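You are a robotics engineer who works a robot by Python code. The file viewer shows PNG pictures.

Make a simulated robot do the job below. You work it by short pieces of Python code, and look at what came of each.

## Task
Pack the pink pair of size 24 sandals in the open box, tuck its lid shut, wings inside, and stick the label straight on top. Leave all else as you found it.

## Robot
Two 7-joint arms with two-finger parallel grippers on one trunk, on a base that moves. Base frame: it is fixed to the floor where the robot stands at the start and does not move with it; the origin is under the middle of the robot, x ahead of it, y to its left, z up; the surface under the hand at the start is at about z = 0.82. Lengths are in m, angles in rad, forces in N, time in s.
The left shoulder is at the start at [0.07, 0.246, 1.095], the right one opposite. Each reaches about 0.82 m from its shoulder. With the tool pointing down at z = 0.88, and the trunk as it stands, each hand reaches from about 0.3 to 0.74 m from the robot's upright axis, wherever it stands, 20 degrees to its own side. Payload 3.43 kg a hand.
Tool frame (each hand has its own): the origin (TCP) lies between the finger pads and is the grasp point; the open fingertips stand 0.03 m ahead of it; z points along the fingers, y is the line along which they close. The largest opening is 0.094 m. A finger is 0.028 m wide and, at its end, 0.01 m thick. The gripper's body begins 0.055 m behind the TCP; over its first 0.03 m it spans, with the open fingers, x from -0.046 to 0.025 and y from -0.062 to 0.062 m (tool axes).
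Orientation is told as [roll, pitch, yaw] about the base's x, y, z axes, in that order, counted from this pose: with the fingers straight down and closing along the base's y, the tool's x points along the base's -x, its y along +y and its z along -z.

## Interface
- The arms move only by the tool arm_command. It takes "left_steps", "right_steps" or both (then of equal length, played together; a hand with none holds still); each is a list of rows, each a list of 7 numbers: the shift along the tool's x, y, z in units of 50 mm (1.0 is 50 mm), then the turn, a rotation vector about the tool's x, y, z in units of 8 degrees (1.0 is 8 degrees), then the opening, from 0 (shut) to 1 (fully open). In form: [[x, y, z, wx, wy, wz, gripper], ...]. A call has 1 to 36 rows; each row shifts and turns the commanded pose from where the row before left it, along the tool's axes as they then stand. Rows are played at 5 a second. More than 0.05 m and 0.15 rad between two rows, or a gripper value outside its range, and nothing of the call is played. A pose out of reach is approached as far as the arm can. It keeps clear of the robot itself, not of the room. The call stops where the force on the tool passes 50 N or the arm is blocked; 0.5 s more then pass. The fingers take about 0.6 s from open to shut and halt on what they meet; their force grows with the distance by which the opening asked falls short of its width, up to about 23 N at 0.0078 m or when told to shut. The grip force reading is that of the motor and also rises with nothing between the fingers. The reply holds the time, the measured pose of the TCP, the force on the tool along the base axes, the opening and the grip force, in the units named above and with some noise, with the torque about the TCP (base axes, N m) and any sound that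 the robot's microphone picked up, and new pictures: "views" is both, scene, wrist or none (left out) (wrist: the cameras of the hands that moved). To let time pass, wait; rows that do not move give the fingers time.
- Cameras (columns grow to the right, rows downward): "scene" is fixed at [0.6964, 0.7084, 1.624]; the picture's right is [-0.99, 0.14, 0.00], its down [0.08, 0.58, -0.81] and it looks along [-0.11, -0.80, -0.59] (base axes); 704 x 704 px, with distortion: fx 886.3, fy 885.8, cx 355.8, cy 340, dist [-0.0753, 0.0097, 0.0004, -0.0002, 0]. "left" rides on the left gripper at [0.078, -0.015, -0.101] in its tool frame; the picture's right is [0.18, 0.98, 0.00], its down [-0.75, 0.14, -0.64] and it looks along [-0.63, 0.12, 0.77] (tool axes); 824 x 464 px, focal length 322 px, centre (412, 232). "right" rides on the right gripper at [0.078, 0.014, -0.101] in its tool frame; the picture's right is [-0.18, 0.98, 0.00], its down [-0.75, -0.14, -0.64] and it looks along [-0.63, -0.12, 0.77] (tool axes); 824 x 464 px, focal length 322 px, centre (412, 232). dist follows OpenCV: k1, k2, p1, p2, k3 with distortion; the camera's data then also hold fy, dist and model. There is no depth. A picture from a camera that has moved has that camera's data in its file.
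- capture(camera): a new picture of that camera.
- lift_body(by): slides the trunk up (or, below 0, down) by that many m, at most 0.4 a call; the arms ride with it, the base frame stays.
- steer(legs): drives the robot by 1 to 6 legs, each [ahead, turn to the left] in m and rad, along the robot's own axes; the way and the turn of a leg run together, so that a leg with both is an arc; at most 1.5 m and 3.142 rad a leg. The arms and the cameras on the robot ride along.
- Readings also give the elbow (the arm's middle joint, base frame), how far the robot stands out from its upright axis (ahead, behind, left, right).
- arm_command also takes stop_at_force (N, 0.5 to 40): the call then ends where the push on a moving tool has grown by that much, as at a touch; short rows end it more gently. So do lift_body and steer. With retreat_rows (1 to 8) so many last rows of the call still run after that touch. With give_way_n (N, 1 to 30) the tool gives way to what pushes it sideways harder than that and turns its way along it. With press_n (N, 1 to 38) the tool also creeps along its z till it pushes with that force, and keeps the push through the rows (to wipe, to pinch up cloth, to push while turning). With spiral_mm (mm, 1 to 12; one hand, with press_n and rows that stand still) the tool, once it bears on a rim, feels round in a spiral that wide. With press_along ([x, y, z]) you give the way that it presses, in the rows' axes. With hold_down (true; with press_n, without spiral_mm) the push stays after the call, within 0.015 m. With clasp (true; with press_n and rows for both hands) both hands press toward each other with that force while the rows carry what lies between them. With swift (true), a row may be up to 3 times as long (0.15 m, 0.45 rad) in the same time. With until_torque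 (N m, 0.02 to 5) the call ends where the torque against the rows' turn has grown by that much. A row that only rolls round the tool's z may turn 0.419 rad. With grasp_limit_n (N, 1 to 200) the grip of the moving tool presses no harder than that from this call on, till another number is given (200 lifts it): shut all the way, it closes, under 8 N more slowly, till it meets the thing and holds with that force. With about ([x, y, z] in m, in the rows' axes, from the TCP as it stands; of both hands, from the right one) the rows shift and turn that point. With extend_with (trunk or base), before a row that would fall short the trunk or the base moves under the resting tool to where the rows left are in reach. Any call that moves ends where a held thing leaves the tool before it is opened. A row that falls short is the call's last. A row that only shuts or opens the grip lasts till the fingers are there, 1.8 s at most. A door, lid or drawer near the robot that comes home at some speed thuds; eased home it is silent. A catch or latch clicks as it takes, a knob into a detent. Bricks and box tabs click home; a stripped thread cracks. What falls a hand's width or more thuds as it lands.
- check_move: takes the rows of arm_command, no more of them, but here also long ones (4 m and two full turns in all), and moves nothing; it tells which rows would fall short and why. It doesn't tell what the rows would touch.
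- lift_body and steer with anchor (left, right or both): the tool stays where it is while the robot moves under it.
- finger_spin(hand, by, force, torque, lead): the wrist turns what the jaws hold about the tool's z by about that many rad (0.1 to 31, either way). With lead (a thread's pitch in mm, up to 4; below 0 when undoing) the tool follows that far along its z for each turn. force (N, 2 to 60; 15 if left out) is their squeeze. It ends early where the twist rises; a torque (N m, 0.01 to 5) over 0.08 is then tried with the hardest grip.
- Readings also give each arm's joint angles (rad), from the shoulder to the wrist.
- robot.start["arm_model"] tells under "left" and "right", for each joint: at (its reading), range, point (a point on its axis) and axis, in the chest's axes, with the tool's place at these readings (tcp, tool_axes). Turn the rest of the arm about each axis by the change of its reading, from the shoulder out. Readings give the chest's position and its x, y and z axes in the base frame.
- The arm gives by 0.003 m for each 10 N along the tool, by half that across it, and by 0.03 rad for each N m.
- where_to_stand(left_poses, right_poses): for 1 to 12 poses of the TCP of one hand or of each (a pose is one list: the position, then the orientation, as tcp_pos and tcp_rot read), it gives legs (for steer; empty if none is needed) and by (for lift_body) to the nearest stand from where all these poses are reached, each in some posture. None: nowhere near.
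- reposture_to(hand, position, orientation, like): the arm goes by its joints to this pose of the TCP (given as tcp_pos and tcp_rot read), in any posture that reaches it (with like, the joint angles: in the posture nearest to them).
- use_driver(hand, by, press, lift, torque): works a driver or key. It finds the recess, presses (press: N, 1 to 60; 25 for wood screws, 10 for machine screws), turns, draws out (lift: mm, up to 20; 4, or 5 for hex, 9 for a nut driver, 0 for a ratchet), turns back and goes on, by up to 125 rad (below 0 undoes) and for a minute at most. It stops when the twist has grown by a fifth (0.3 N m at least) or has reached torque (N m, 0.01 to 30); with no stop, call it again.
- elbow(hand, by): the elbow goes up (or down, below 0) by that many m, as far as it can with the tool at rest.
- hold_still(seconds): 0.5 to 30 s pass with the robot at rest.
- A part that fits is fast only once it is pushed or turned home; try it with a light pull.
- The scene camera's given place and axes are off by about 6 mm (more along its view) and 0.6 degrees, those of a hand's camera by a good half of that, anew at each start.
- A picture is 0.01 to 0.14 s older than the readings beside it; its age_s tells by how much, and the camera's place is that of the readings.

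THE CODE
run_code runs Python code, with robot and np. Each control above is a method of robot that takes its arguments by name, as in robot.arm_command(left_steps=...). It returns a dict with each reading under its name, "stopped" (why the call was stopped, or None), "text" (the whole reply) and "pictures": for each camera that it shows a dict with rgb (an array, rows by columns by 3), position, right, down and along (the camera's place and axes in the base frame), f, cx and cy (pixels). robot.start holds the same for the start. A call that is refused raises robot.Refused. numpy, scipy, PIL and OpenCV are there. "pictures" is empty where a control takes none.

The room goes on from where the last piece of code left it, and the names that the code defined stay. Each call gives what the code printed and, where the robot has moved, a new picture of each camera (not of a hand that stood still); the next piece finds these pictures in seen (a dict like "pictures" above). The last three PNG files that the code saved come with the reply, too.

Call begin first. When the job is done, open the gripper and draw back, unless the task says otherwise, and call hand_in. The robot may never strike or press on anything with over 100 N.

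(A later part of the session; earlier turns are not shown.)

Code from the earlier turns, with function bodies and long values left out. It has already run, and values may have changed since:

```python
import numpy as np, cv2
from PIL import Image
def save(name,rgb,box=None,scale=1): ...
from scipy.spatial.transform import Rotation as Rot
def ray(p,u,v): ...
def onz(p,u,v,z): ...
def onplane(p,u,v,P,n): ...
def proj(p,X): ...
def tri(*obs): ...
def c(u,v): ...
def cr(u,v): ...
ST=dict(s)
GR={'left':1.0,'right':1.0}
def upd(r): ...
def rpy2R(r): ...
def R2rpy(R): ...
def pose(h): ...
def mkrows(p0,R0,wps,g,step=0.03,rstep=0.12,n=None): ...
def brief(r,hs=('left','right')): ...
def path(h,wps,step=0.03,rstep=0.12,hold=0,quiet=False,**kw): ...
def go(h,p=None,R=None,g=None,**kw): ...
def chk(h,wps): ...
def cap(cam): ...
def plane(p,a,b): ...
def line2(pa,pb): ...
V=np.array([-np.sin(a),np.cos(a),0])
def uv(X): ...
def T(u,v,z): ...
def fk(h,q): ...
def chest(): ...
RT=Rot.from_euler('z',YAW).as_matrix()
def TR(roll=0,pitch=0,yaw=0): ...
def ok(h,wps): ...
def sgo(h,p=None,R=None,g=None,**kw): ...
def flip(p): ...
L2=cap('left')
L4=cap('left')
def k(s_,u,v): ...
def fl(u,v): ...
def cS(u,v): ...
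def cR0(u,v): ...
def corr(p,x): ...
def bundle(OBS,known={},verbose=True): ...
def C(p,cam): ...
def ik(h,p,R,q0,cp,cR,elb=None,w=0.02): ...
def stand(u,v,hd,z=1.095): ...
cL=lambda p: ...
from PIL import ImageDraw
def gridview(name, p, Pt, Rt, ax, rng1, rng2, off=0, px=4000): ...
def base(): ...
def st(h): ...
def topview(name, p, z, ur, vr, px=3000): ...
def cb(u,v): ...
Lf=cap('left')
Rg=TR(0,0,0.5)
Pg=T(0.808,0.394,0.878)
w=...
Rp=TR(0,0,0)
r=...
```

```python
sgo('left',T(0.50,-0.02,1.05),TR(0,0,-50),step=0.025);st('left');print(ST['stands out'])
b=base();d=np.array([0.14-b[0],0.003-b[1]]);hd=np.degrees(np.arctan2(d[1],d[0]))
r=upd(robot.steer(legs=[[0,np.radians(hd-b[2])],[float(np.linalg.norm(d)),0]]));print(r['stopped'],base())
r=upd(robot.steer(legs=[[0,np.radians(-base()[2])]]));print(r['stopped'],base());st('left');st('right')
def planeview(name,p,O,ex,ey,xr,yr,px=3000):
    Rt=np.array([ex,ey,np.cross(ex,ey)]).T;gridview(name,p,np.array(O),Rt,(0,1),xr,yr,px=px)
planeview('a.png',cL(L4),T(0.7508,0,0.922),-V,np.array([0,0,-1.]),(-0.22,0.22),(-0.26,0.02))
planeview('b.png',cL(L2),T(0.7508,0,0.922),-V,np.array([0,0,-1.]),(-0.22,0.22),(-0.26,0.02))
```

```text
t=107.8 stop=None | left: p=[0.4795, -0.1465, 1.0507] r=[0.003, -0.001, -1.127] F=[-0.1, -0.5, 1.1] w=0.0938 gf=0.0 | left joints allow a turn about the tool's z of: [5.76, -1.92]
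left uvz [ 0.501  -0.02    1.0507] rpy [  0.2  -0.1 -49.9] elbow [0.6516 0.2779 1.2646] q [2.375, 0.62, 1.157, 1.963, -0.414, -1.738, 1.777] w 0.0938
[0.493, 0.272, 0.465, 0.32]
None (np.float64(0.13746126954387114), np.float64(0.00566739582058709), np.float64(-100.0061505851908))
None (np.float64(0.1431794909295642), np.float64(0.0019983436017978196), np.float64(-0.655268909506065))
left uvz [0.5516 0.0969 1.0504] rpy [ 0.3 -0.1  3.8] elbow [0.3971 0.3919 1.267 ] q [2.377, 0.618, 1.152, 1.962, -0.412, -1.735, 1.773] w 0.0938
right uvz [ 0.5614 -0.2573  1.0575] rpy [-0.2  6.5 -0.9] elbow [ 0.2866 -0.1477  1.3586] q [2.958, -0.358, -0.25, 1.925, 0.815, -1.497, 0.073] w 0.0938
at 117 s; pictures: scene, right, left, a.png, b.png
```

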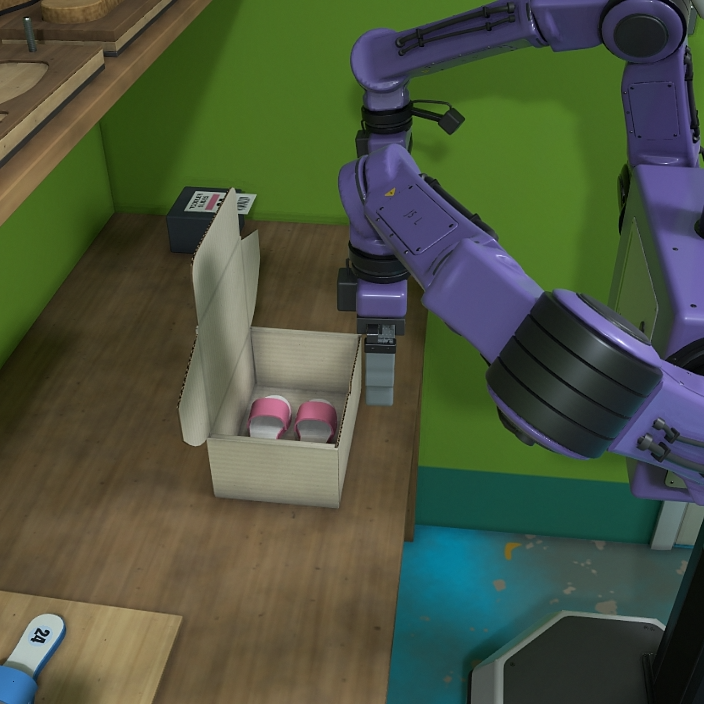

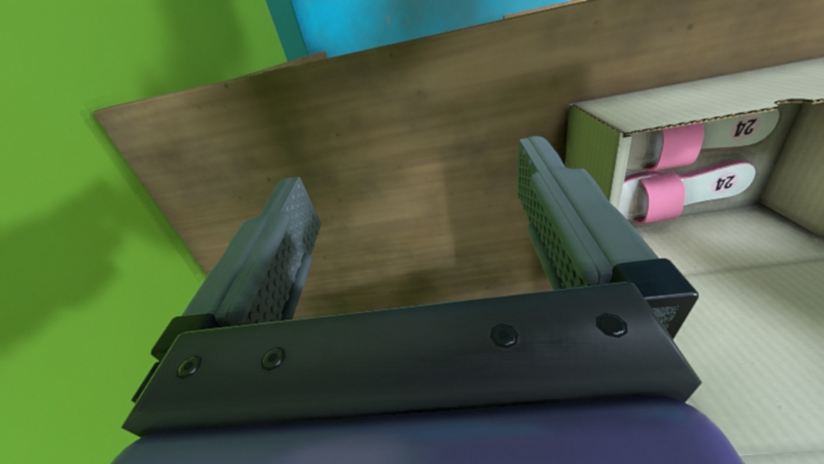

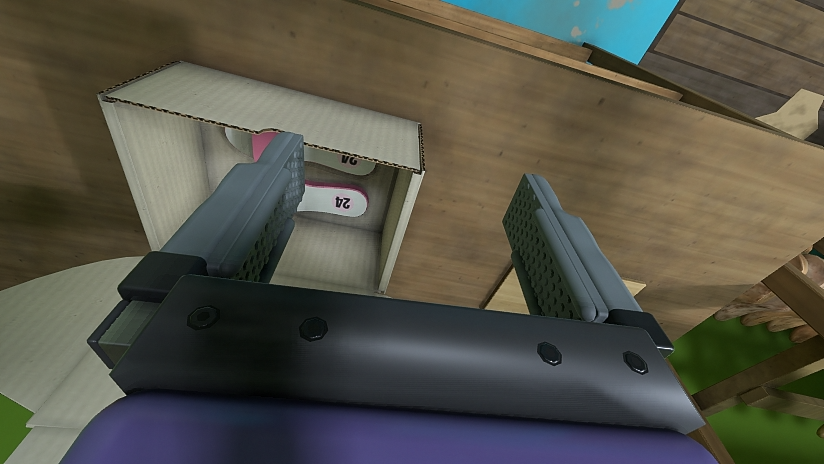

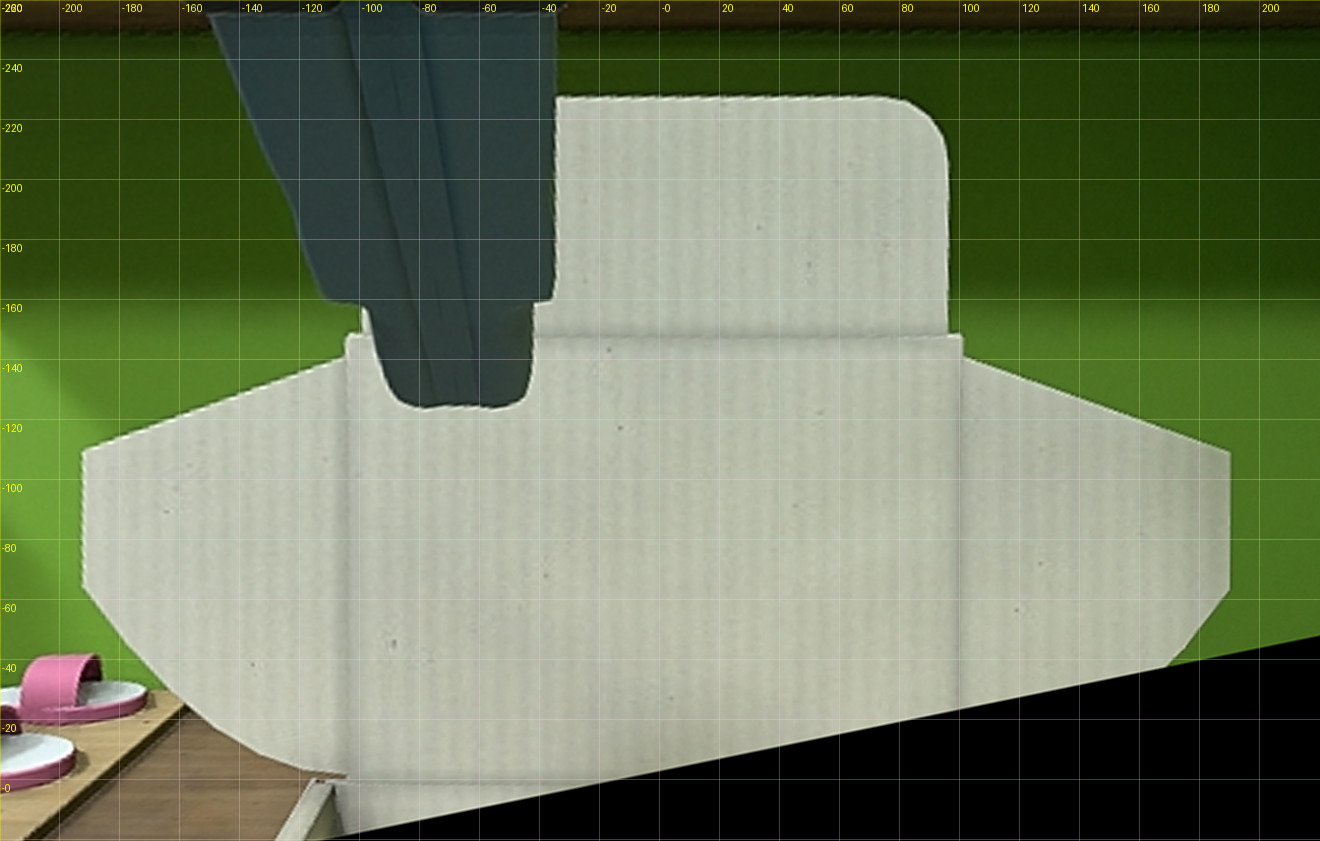

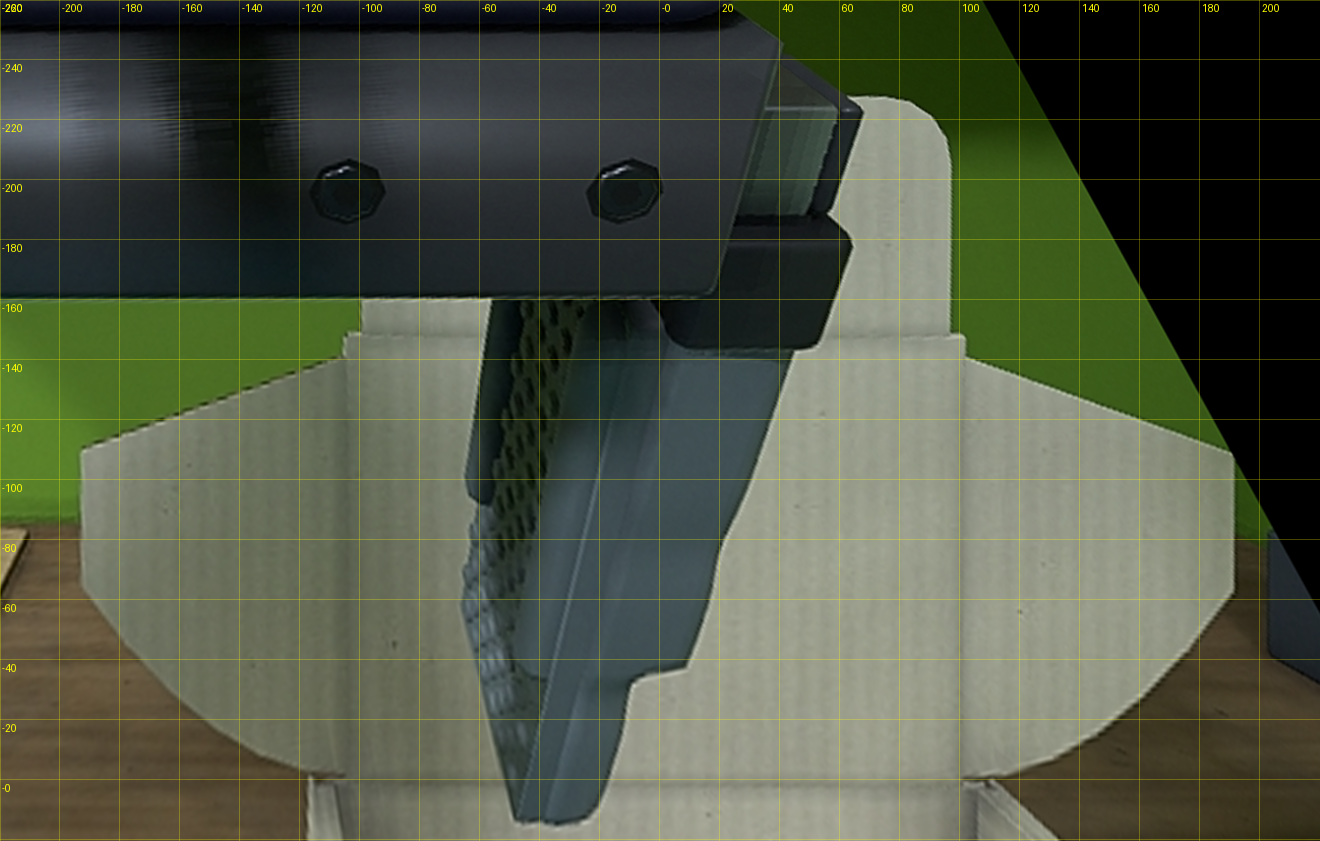

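```python
BX=dict(H=T(0.7522,0.002,0.922),yaw=-0.3)
Z=np.array([0,0,1.])
def bax():
    Rb=RT@Rot.from_euler('z',BX['yaw'],degrees=True).as_matrix();return Rb[:,0],Rb[:,1]
def lidax(th):
    bu,bv=bax();t=np.radians(th);return -np.cos(t)*bu+np.sin(t)*Z,-np.sin(t)*bu-np.cos(t)*Z
WC=0.1025
def wingpose(h,th,ph,s_=0.126,d=0.058,off=0):
    sg=1 if h=='left' else -1;bu,bv=bax();es,en=lidax(th);f=np.radians(ph)
    ed=sg*np.cos(f)*bv+np.sin(f)*en;z=-es;R=np.array([ed,np.cross(z,ed),z]).T
    return BX['H']+sg*(WC+off)*bv+s_*es+d*ed,R
cp,cR=chest()
seq=[(90,0,0.12),(90,0,0.058),(90,45,0.058),(90,95,0.058),(70,95,0.058),(45,92,0.058)]
for h,sg in(('left',1),('right',-1)):
    q=np.array(ST[h+'_joint angles'])
    for i,(th,ph,d) in enumerate(seq):
        p,R=wingpose(h,th,ph,d=d)
        for it in range(3): q,e,er,pts=ik(h,p,R,q,cp,cR,elb=T(0.4,sg*0.42,1.27))
        print(h,th,ph,q.round(2),round(e,4),round(er,3),uv(pts[3]))
        if i==0: globals()['Q0'+h]=q.copy()
```

```text
left 90 0 [ 2.2   0.45  0.89  1.12 -0.33 -1.84 -0.53] 0.0 0.0 [0.4439 0.3549 1.2367]
left 90 0 [ 2.14  0.35  0.99  1.08 -0.34 -1.87 -0.41] 0.0 0.0 [0.4587 0.3241 1.2309]
left 90 45 [ 2.21  0.43  1.01  1.32 -0.38 -1.81  0.49] 0.0 0.0 [0.4427 0.3463 1.2444]
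left 90 95 [ 2.19  0.37  1.08  1.35 -0.39 -1.81  1.47] 0.0 0.0 [0.4492 0.3285 1.2445]
left 70 95 [ 2.31  0.56  1.05  1.87 -0.92 -1.42  1.67] 0.0 0.0 [0.4153 0.3809 1.2574]
left 45 92 [ 2.34  0.6   0.9   2.3  -1.7  -1.29  2.23] 0.0 0.0 [0.4085 0.3927 1.256 ]
right 90 0 [ 2.17  0.44  0.93  1.1  -0.34 -1.86 -0.52] 0.0 0.0 [ 0.4396 -0.3459  1.2319]
right 90 0 [ 2.12  0.33  1.03  1.05 -0.35 -1.89 -0.4 ] 0.0 0.0 [ 0.4544 -0.3149  1.2261]
right 90 45 [ 2.19  0.42  1.05  1.3  -0.39 -1.83  0.5 ] 0.0 0.0 [ 0.4383 -0.338   1.2395]
right 90 95 [ 2.17  0.36  1.11  1.33 -0.4  -1.83  1.48] 0.0 0.0 [ 0.4448 -0.3203  1.2398]
right 70 95 [ 2.28  0.56  1.08  1.85 -0.93 -1.44  1.67] 0.0 0.0 [ 0.4104 -0.3737  1.2523]
right 45 92 [ 2.32  0.6   0.93  2.29 -1.71 -1.3   2.21] 0.0 0.0 [ 0.4023 -0.3871  1.2508]
at 117 s; pictures: none, as the robot has not moved
```

```python
sgo('left',T(0.60,0.27,1.055),TR(0,0,-45),g=0.35);st('left')
pr,Rr=T(0.58,-0.27,1.06),TR(0,0,45)
q=Q0right.copy()
for it in range(3): q,e,er,pts=ik('right',pr,Rr,q,cp,cR,elb=T(0.35,-0.44,1.27))
print(q,e,er)
r=upd(robot.reposture_to(hand='right',position=[float(x) for x in pr],orientation=[float(x) for x in R2rpy(Rr)],like=[float(x) for x in q]));brief(r,('right',));st('right')
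```

```text
t=119.1 stop=None | left: p=[0.6477, 0.1072, 1.0537] r=[-0.004, 0.002, -1.041] F=[-0.3, 0.0, 0.4] w=0.0387 gf=0.1 | left joints allow a turn about the tool's z of: [4.363, -2.967]
left uvz [0.5993 0.2681 1.0537] rpy [ -0.2   0.1 -44.9] elbow [0.3517 0.4895 1.188 ] q [2.253, 1.066, 1.213, 1.894, -0.464, -2.112, 0.749] w 0.0387
[ 2.7413  0.8968  0.6424  1.9278 -0.3925 -1.7874  0.4345] 1.1726274840155797e-05 5.5655680604357366e-05
t=122.0 stop=None | right: p=[0.493, -0.4087, 1.0612] r=[0.002, -0.001, 0.526] F=[1.1, 0.4, 0.2] w=0.0938 gf=0.0
right uvz [ 0.5806 -0.2702  1.0612] rpy [ 0.1 -0.1 44.8] elbow [ 0.3104 -0.4708  1.2366] q [2.623, 0.981, 0.801, 1.932, -0.421, -1.897, 0.545] w 0.0938
at 122 s; pictures: scene, right, left
```

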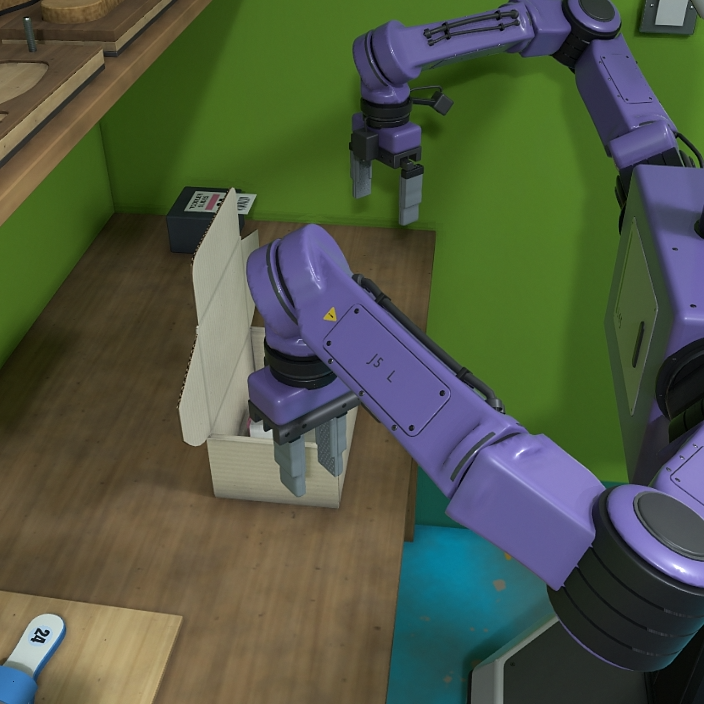

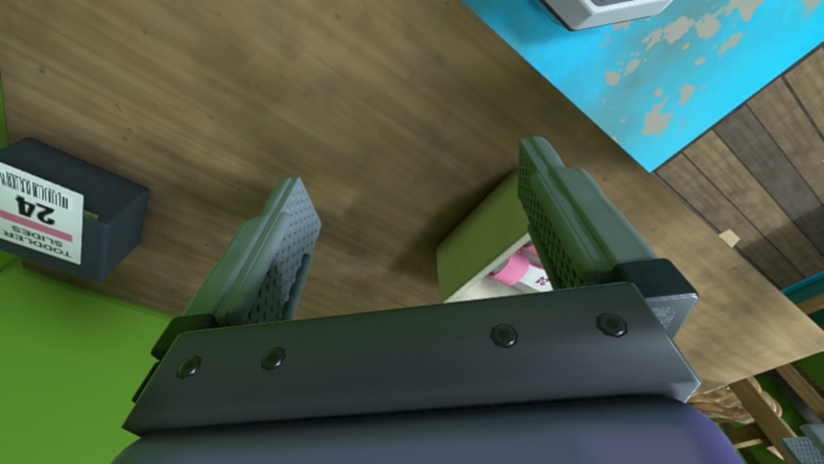

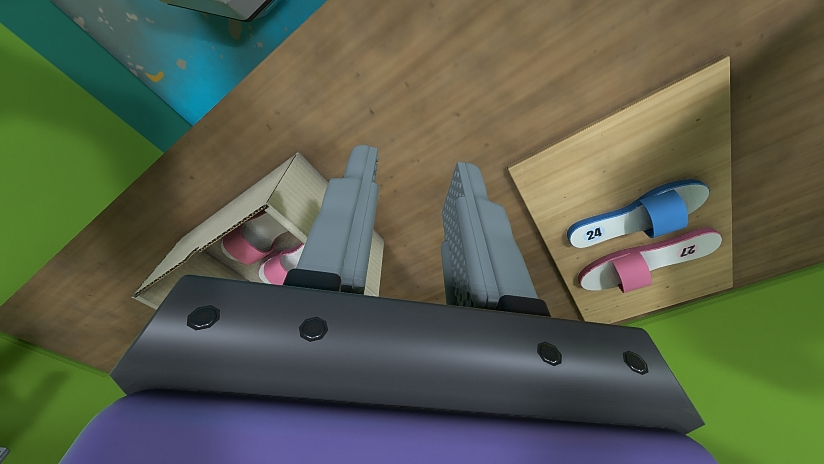

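```python
def both(wl,wr,step=0.02,rstep=0.1,hold=0,check=True,quiet=False,**kw):
    # wl, wr: equally long lists of (p,R,g)
    rows={'left':[],'right':[]};cur={h:(*pose(h),GR[h]) for h in rows}
    for a_,b_ in zip(wl,wr):
        ws={'left':a_,'right':b_};n=1
        for h in rows: n=max(n,len(mkrows(cur[h][0],cur[h][1],[ws[h]],cur[h][2],step,rstep)[0]))
        for h in rows:
            w=ws[h];rr,g=mkrows(cur[h][0],cur[h][1],[w],cur[h][2],n=n);rows[h]+=rr
            cur[h]=(cur[h][0] if w[0] is None else np.array(w[0]),cur[h][1] if w[1] is None else w[1],g)
    for h in rows: rows[h]+=[[0,0,0,0,0,0,cur[h][2]]]*hold
    assert len(rows['left'])<=36,len(rows['left'])
    if check:
        t=robot.check_move(left_steps=rows['left'],right_steps=rows['right'])['text']
        if 'every row is in reach' not in t or 'fall short' in t: raise RuntimeError(t)
    r=upd(robot.arm_command(left_steps=rows['left'],right_steps=rows['right'],**kw))
    for h in rows: GR[h]=cur[h][2]
    if not quiet:
        print('stop',r['stopped'],[l for l in r['text'].split('\n') if 'sound' in l or 'heard' in l or 'reach' in l])
        for h in rows: st(h);print('   F',uv(ST[h+'_force']),'M',uv(ST[h+'_moment']),'gf',ST[h+'_grasp_force'])
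    return r
both([(*wingpose('left',90,0,d=0.135),0.3)],[(*wingpose('right',90,0,d=0.135),0.3)],hold=2)
```

```text
stop None []
left uvz [0.7532 0.241  1.0494] rpy [  0.2   0.1 -90.3] elbow [0.4568 0.3877 1.1729] q [1.913, 0.606, 1.443, 1.141, -0.586, -2.171, -0.264] w 0.0288
   F [-0.0302  0.509   0.    ] M [-0.0021 -0.0316 -0.03  ] gf 0.0
right uvz [ 0.7511 -0.2341  1.0458] rpy [ 0.2  0.1 90. ] elbow [ 0.4431 -0.3644  1.2127] q [2.103, 0.51, 1.073, 1.108, -0.429, -1.951, -0.461] w 0.0287
   F [-0.3711  0.6263 -0.3   ] M [-0.0071 -0.0122 -0.01  ] gf 0.0
at 124 s; pictures: scene, right, left
```

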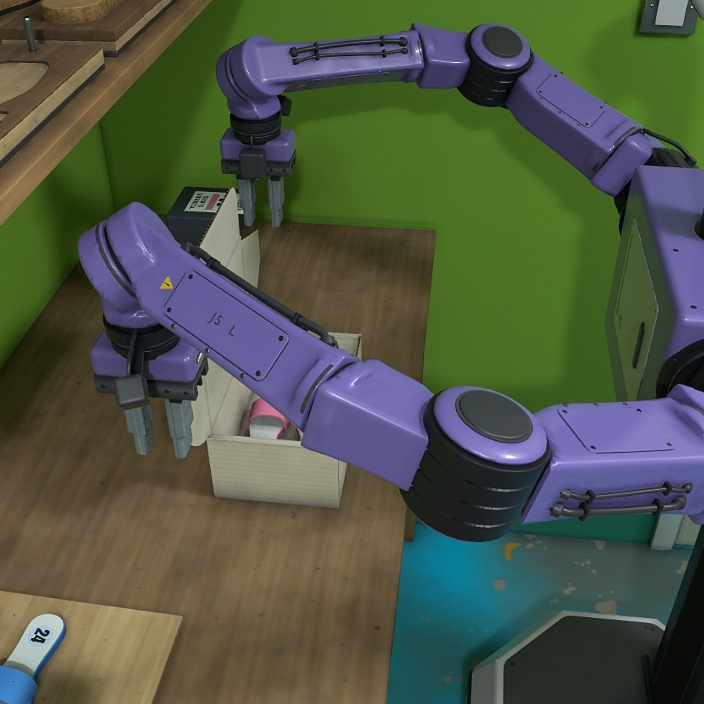

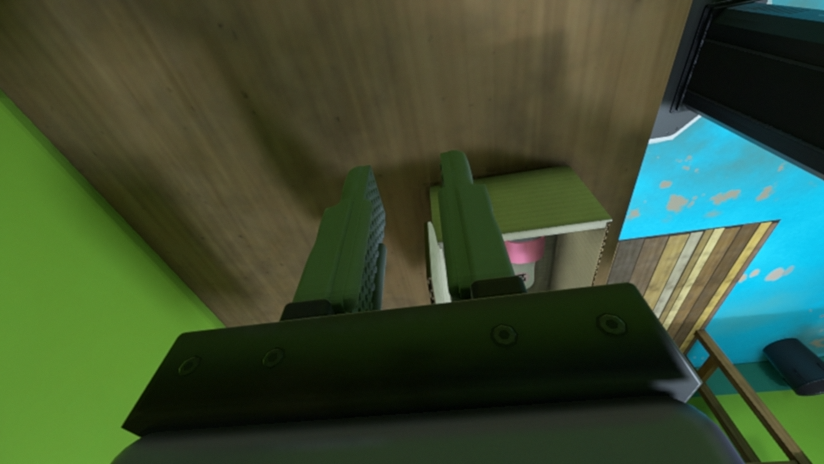

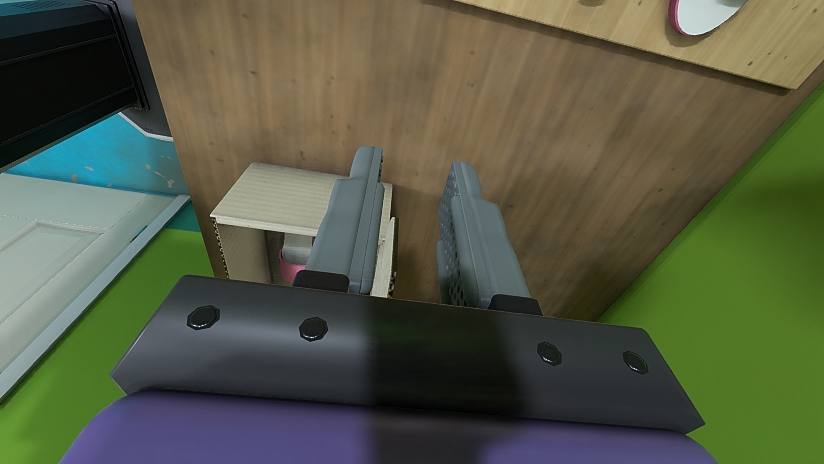

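```python
LL,LF=0.148,0.080
def model(th,phl,phr,ps):
    bu,bv=bax();es,en=lidax(th);H=BX['H']+0.0015*en*0;out=[]
    for z in(0,-0.102):
        out.append([BX['H']+a_*bu+b_*bv+z*Z for a_,b_ in((0.0015,-0.1135),(0.0015,0.1135),(-0.155,0.1135),(-0.155,-0.1135),(0.0015,-0.1135))])
    out.append([H-WC*bv,H+WC*bv,H+WC*bv+LL*es,H-WC*bv+LL*es,H-WC*bv])
    for sg,ph in((1,phl),(-1,phr)):
        f=np.radians(ph);ed=sg*np.cos(f)*bv+np.sin(f)*en
        o=[(0.001+0.063*(d/0.089)**2,d) for d in np.linspace(0,0.089,7)]+[(0.109,0.089),(0.141,0)]
        out.append([H+sg*WC*bv+s_*es+d*ed for s_,d in o])
    f=np.radians(ps);ef=np.cos(f)*es+np.sin(f)*en
    out.append([H+LL*es+r_*ef+b_*bv for r_,b_ in((0,-.098),(.062,-.098),(.075,-.092),(LF,-.08),(LF,.08),(.075,.092),(.062,.098),(0,.098))])
    return out
def overlay(name,p,cam,m,box=None,sc=2):
    q=C(p,cam);im=Image.fromarray(p['rgb']);box=box or (0,0,im.width,im.height)
    im=im.crop(box);im=im.resize((int(im.width*sc),int(im.height*sc)),Image.LANCZOS);d=ImageDraw.Draw(im,'RGBA')
    for l in m:
        l=np.array(l);l=np.concatenate([np.linspace(l[i],l[i+1],6) for i in range(len(l)-1)])
        dep=(l-q['position'])@q['along'];P=(proj(q,l)-box[:2]+.5)*sc-.5
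        for i in range(len(l)-1):
            if dep[i]>0.01 and dep[i+1]>0.01: d.line([tuple(P[i]),tuple(P[i+1])],fill=(255,0,0,200))
    im.save(name)
both([(*wingpose('left',90,0),0.3)],[(*wingpose('right',90,0),0.3)],step=0.012,hold=2)
m=model(90,0,0,0)
overlay('a.png',cap('left'),'left',m,(200,80,620,330),3);overlay('b.png',cap('right'),'right',m,(200,80,620,330),3)
```

```text
stop None []
left uvz [0.7523 0.1631 1.0476] rpy [  0.2   0.1 -90.2] elbow [0.4784 0.3483 1.1761] q [1.899, 0.445, 1.459, 1.103, -0.581, -2.145, -0.157] w 0.0288
   F [-0.0761  0.2902  0.4   ] M [-0.0051  0.0193  0.01  ] gf 0.1
right uvz [ 0.7511 -0.1608  1.0485] rpy [-0.1  0.2 89.4] elbow [ 0.4562 -0.3227  1.2149] q [2.087, 0.361, 1.105, 1.072, -0.405, -1.929, -0.349] w 0.0287
   F [-0.4218  0.8198 -0.2   ] M [-0.029  -0.0076  0.02  ] gf 0.1
at 127 s; pictures: scene, right, left, a.png, b.png
```

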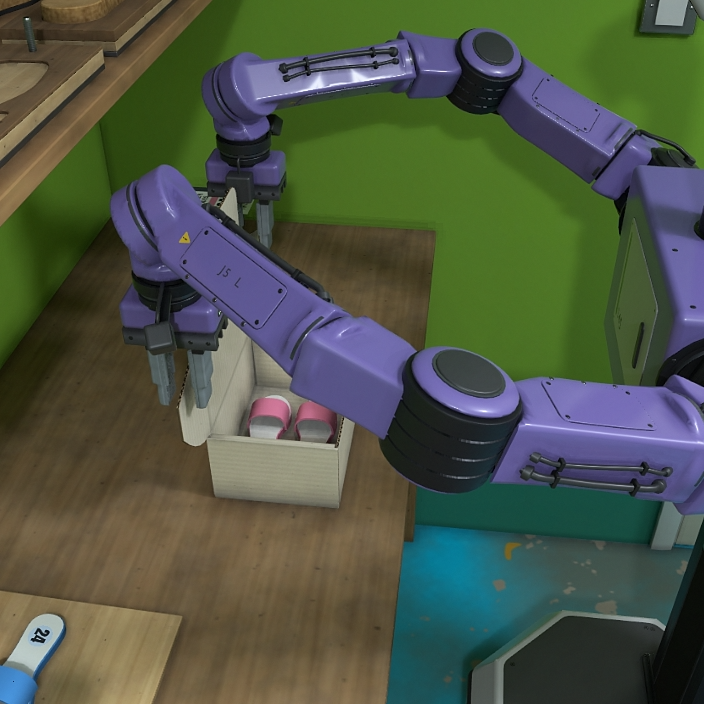

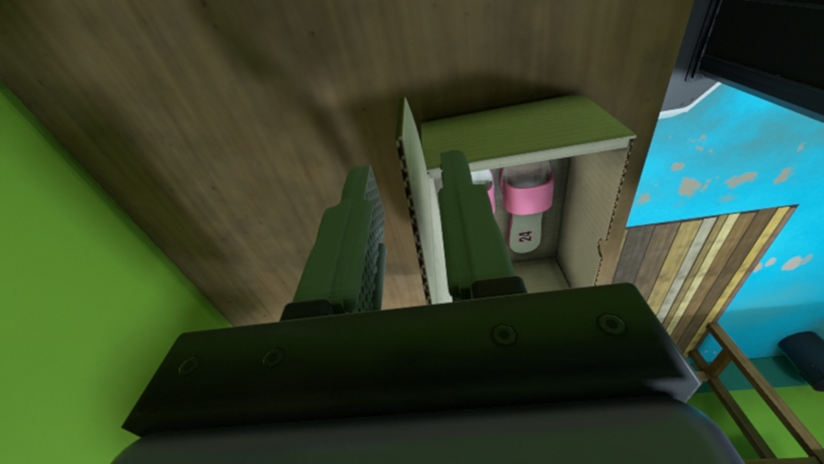

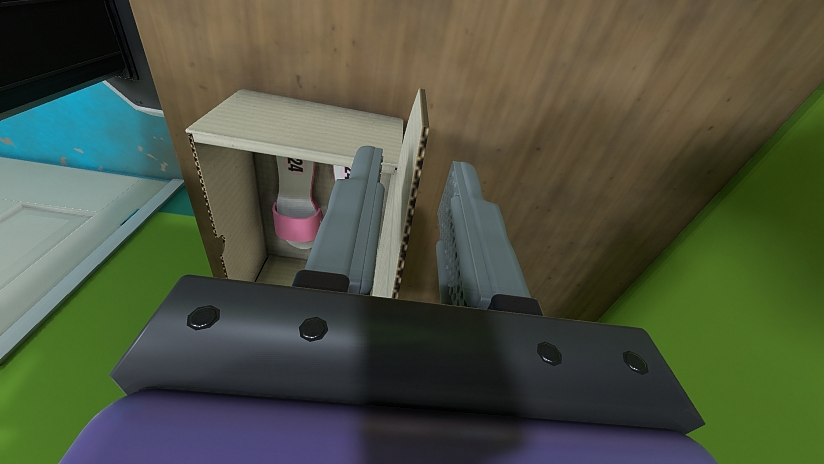

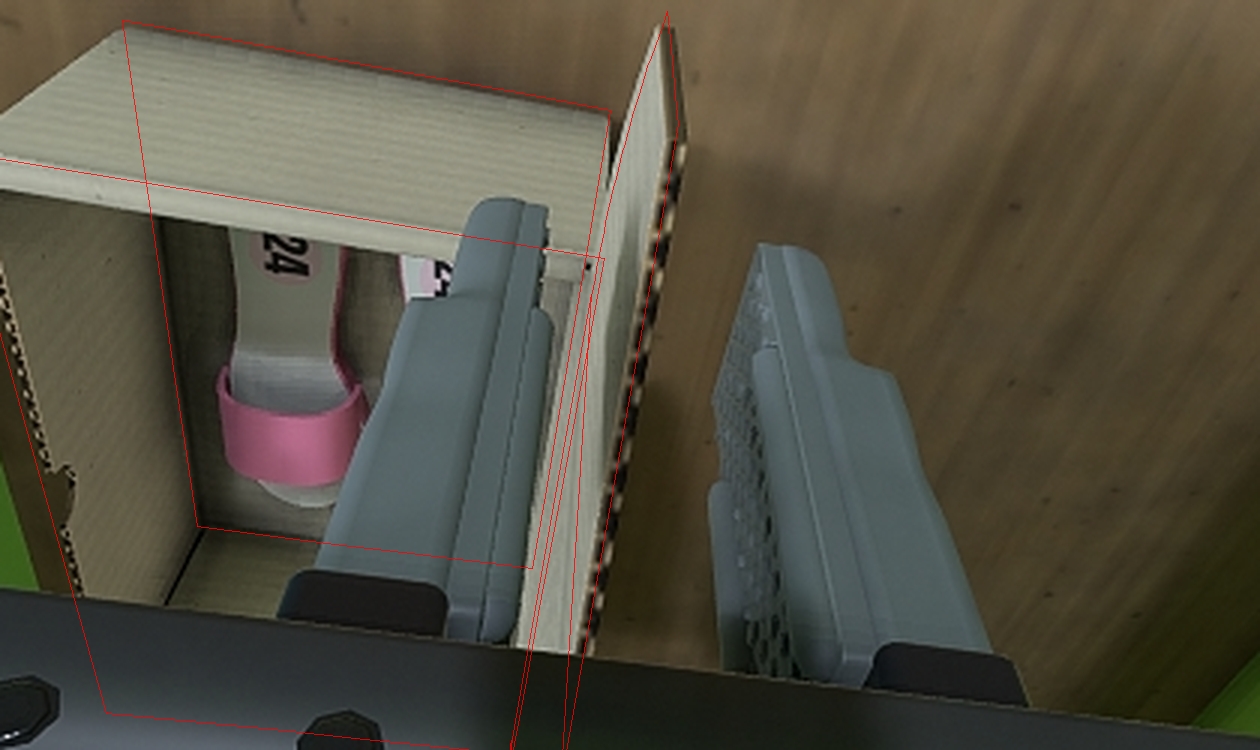

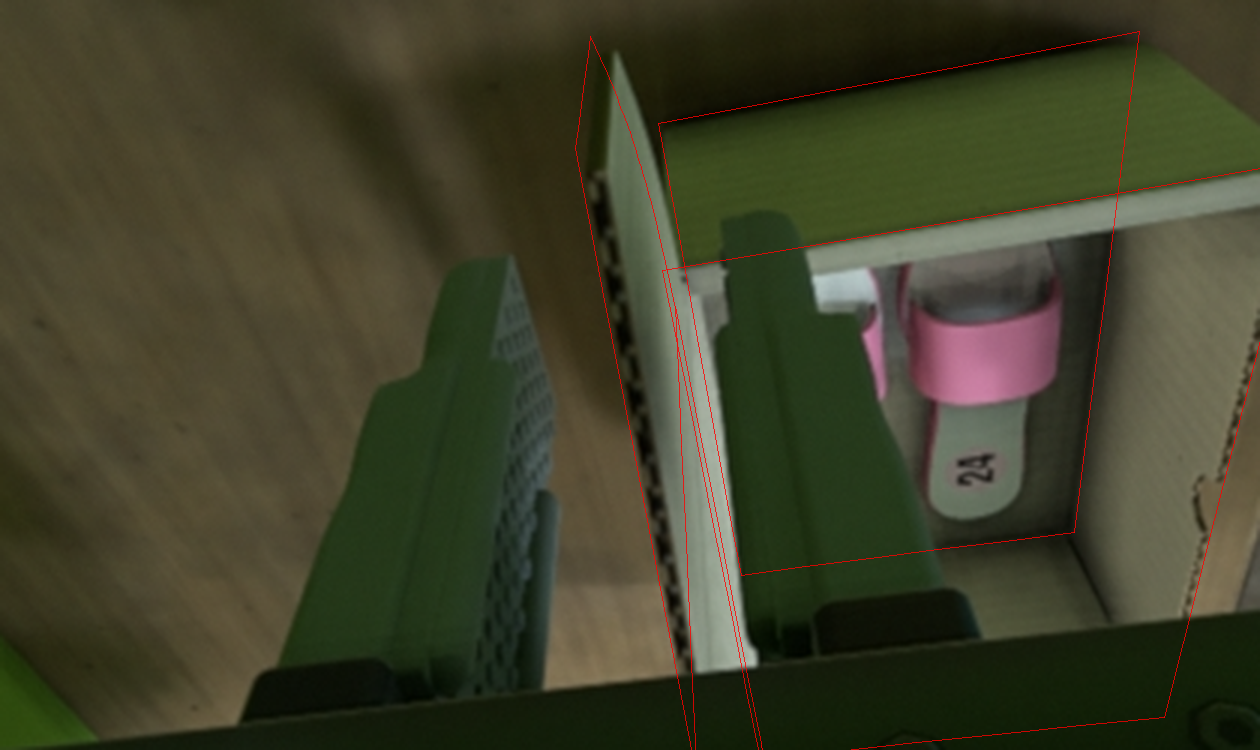

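```python
G=0.055
both([(*wingpose('left',90,0),G)],[(*wingpose('right',90,0),G)],hold=4)
phs=np.arange(5,36,5)
both([(*wingpose('left',90,f),G) for f in phs],[(*wingpose('right',90,f),G) for f in phs],hold=3)
overlay('a.png',cap('scene'),'scene',model(90,35,35,0),(100,150,400,530),3)
```

```text
stop None []
left uvz [0.7546 0.1618 1.048 ] rpy [ -0.2   0.1 -90.7] elbow [0.4768 0.3446 1.1766] q [1.899, 0.436, 1.457, 1.084, -0.565, -2.157, -0.166] w 0.0079
   F [ 0.1221 -0.0714  0.7   ] M [-0.029  -0.0076 -0.04  ] gf 0.0
right uvz [ 0.7509 -0.1566  1.0465] rpy [-0.3  0.  89.9] elbow [ 0.4566 -0.32    1.2189] q [2.084, 0.356, 1.107, 1.066, -0.407, -1.925, -0.358] w 0.0066
   F [ 0.3457 -0.5296  0.2   ] M [-0.0147  0.0168  0.    ] gf 19.3
stop None []
left uvz [0.7171 0.1533 1.0482] rpy [  0.1   0.  -55. ] elbow [0.4589 0.3639 1.2052] q [2.033, 0.51, 1.293, 1.304, -0.506, -2.007, 0.471] w 0.0065
   F [-0.6598  2.5149  1.2   ] M [ 0.0316 -0.0021 -0.06  ] gf 18.7
right uvz [ 0.7182 -0.1491  1.0488] rpy [ 0.1  0.1 54.7] elbow [ 0.4368 -0.3311  1.2512] q [2.231, 0.387, 0.953, 1.267, -0.339, -1.792, 0.246] w 0.0066
   F [-0.1648 -2.5244  0.    ] M [-0.0412 -0.0005  0.08  ] gf 18.9
at 131 s; pictures: scene, right, left, a.png
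```

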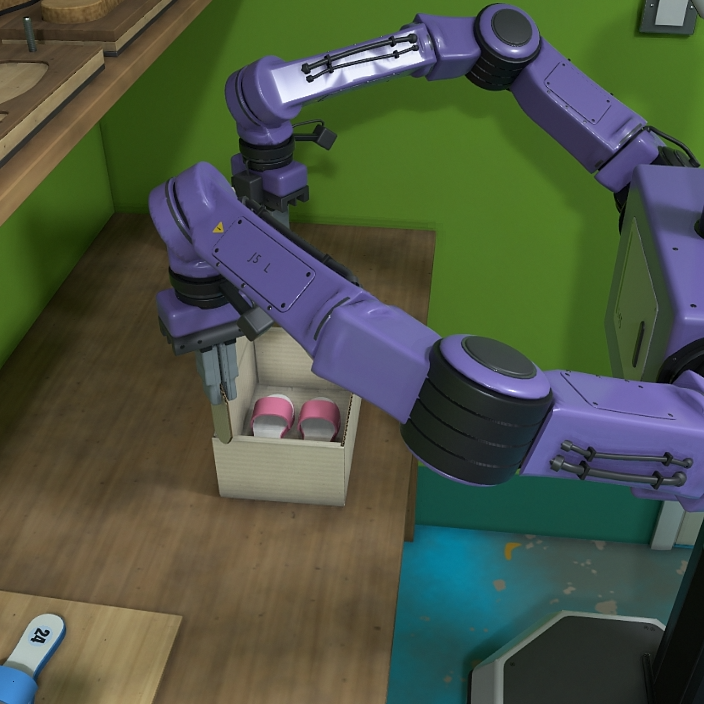

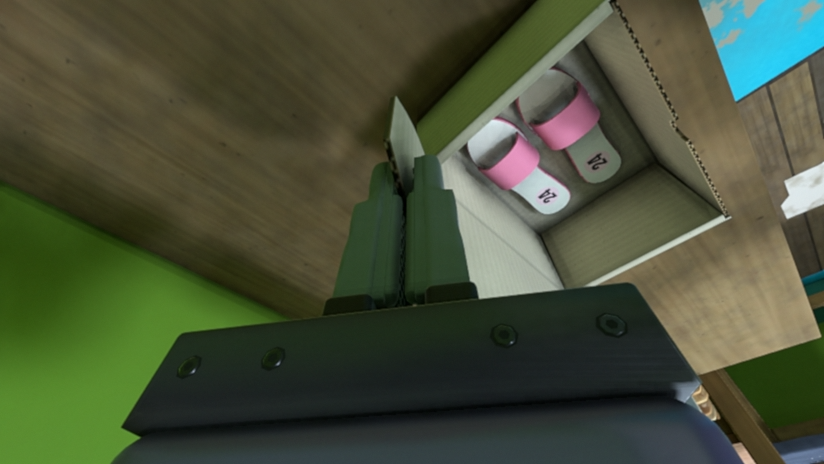

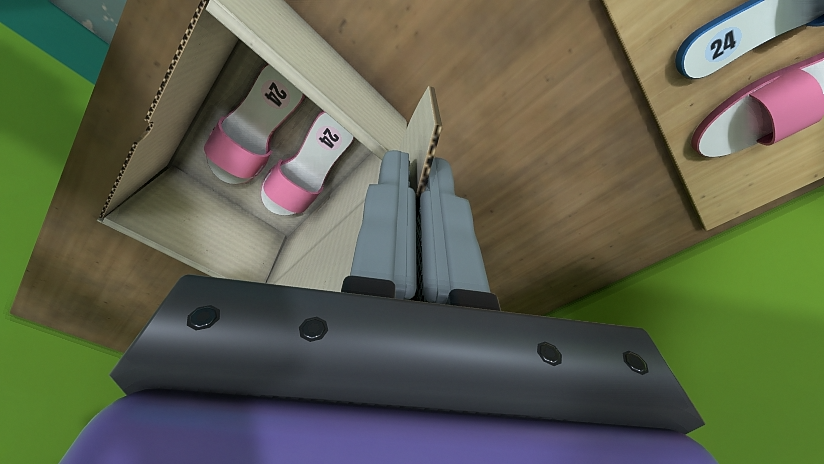

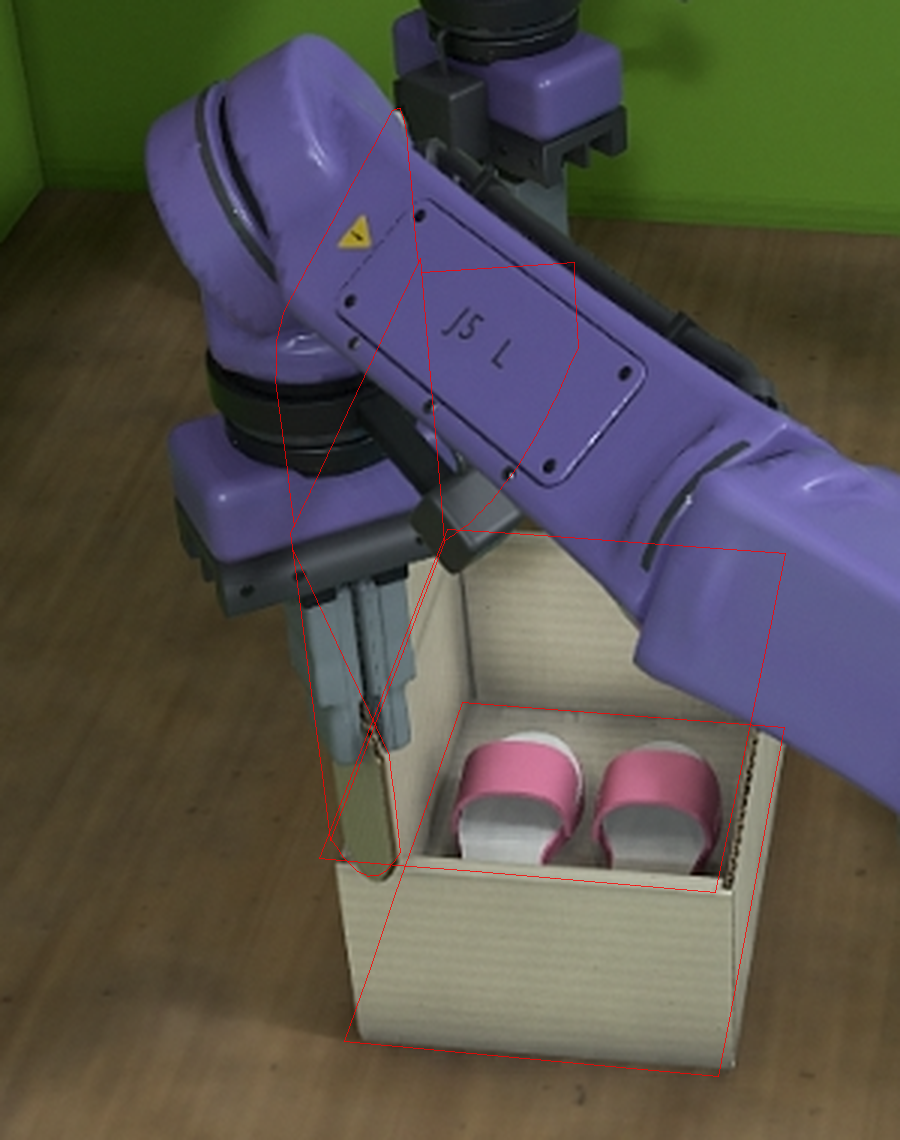

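```python
BX['H']=T(0.749,0.002,0.922)
phs=np.arange(40,71,5)
both([(*wingpose('left',90,f),G) for f in phs],[(*wingpose('right',90,f),G) for f in phs],hold=3)
m=model(90,70,70,0)
overlay('a.png',cap('scene'),'scene',m,(100,150,400,530),3)
overlay('b.png',cap('left'),'left',m,(0,0,620,330),2);overlay('c.png',cap('right'),'right',m,(204,0,824,330),2)
```

```text
stop None []
left uvz [0.695  0.1258 1.049 ] rpy [ -0.3  -0.1 -20.3] elbow [0.448  0.3569 1.2322] q [2.14, 0.471, 1.171, 1.391, -0.449, -1.888, 1.079] w 0.0065
   F [-0.303   3.1254  1.7   ] M [0.0239 0.027  0.08  ] gf 18.9
right uvz [ 0.693  -0.1195  1.0485] rpy [-0.1  0.1 19.6] elbow [ 0.4195 -0.3121  1.2791] q [2.361, 0.304, 0.813, 1.372, -0.236, -1.656, 0.827] w 0.0066
   F [ 0.9088 -3.0699  0.5   ] M [-0.0005  0.0412 -0.03  ] gf 19.1
at 133 s; pictures: scene, right, left, a.png, b.png, c.png
```

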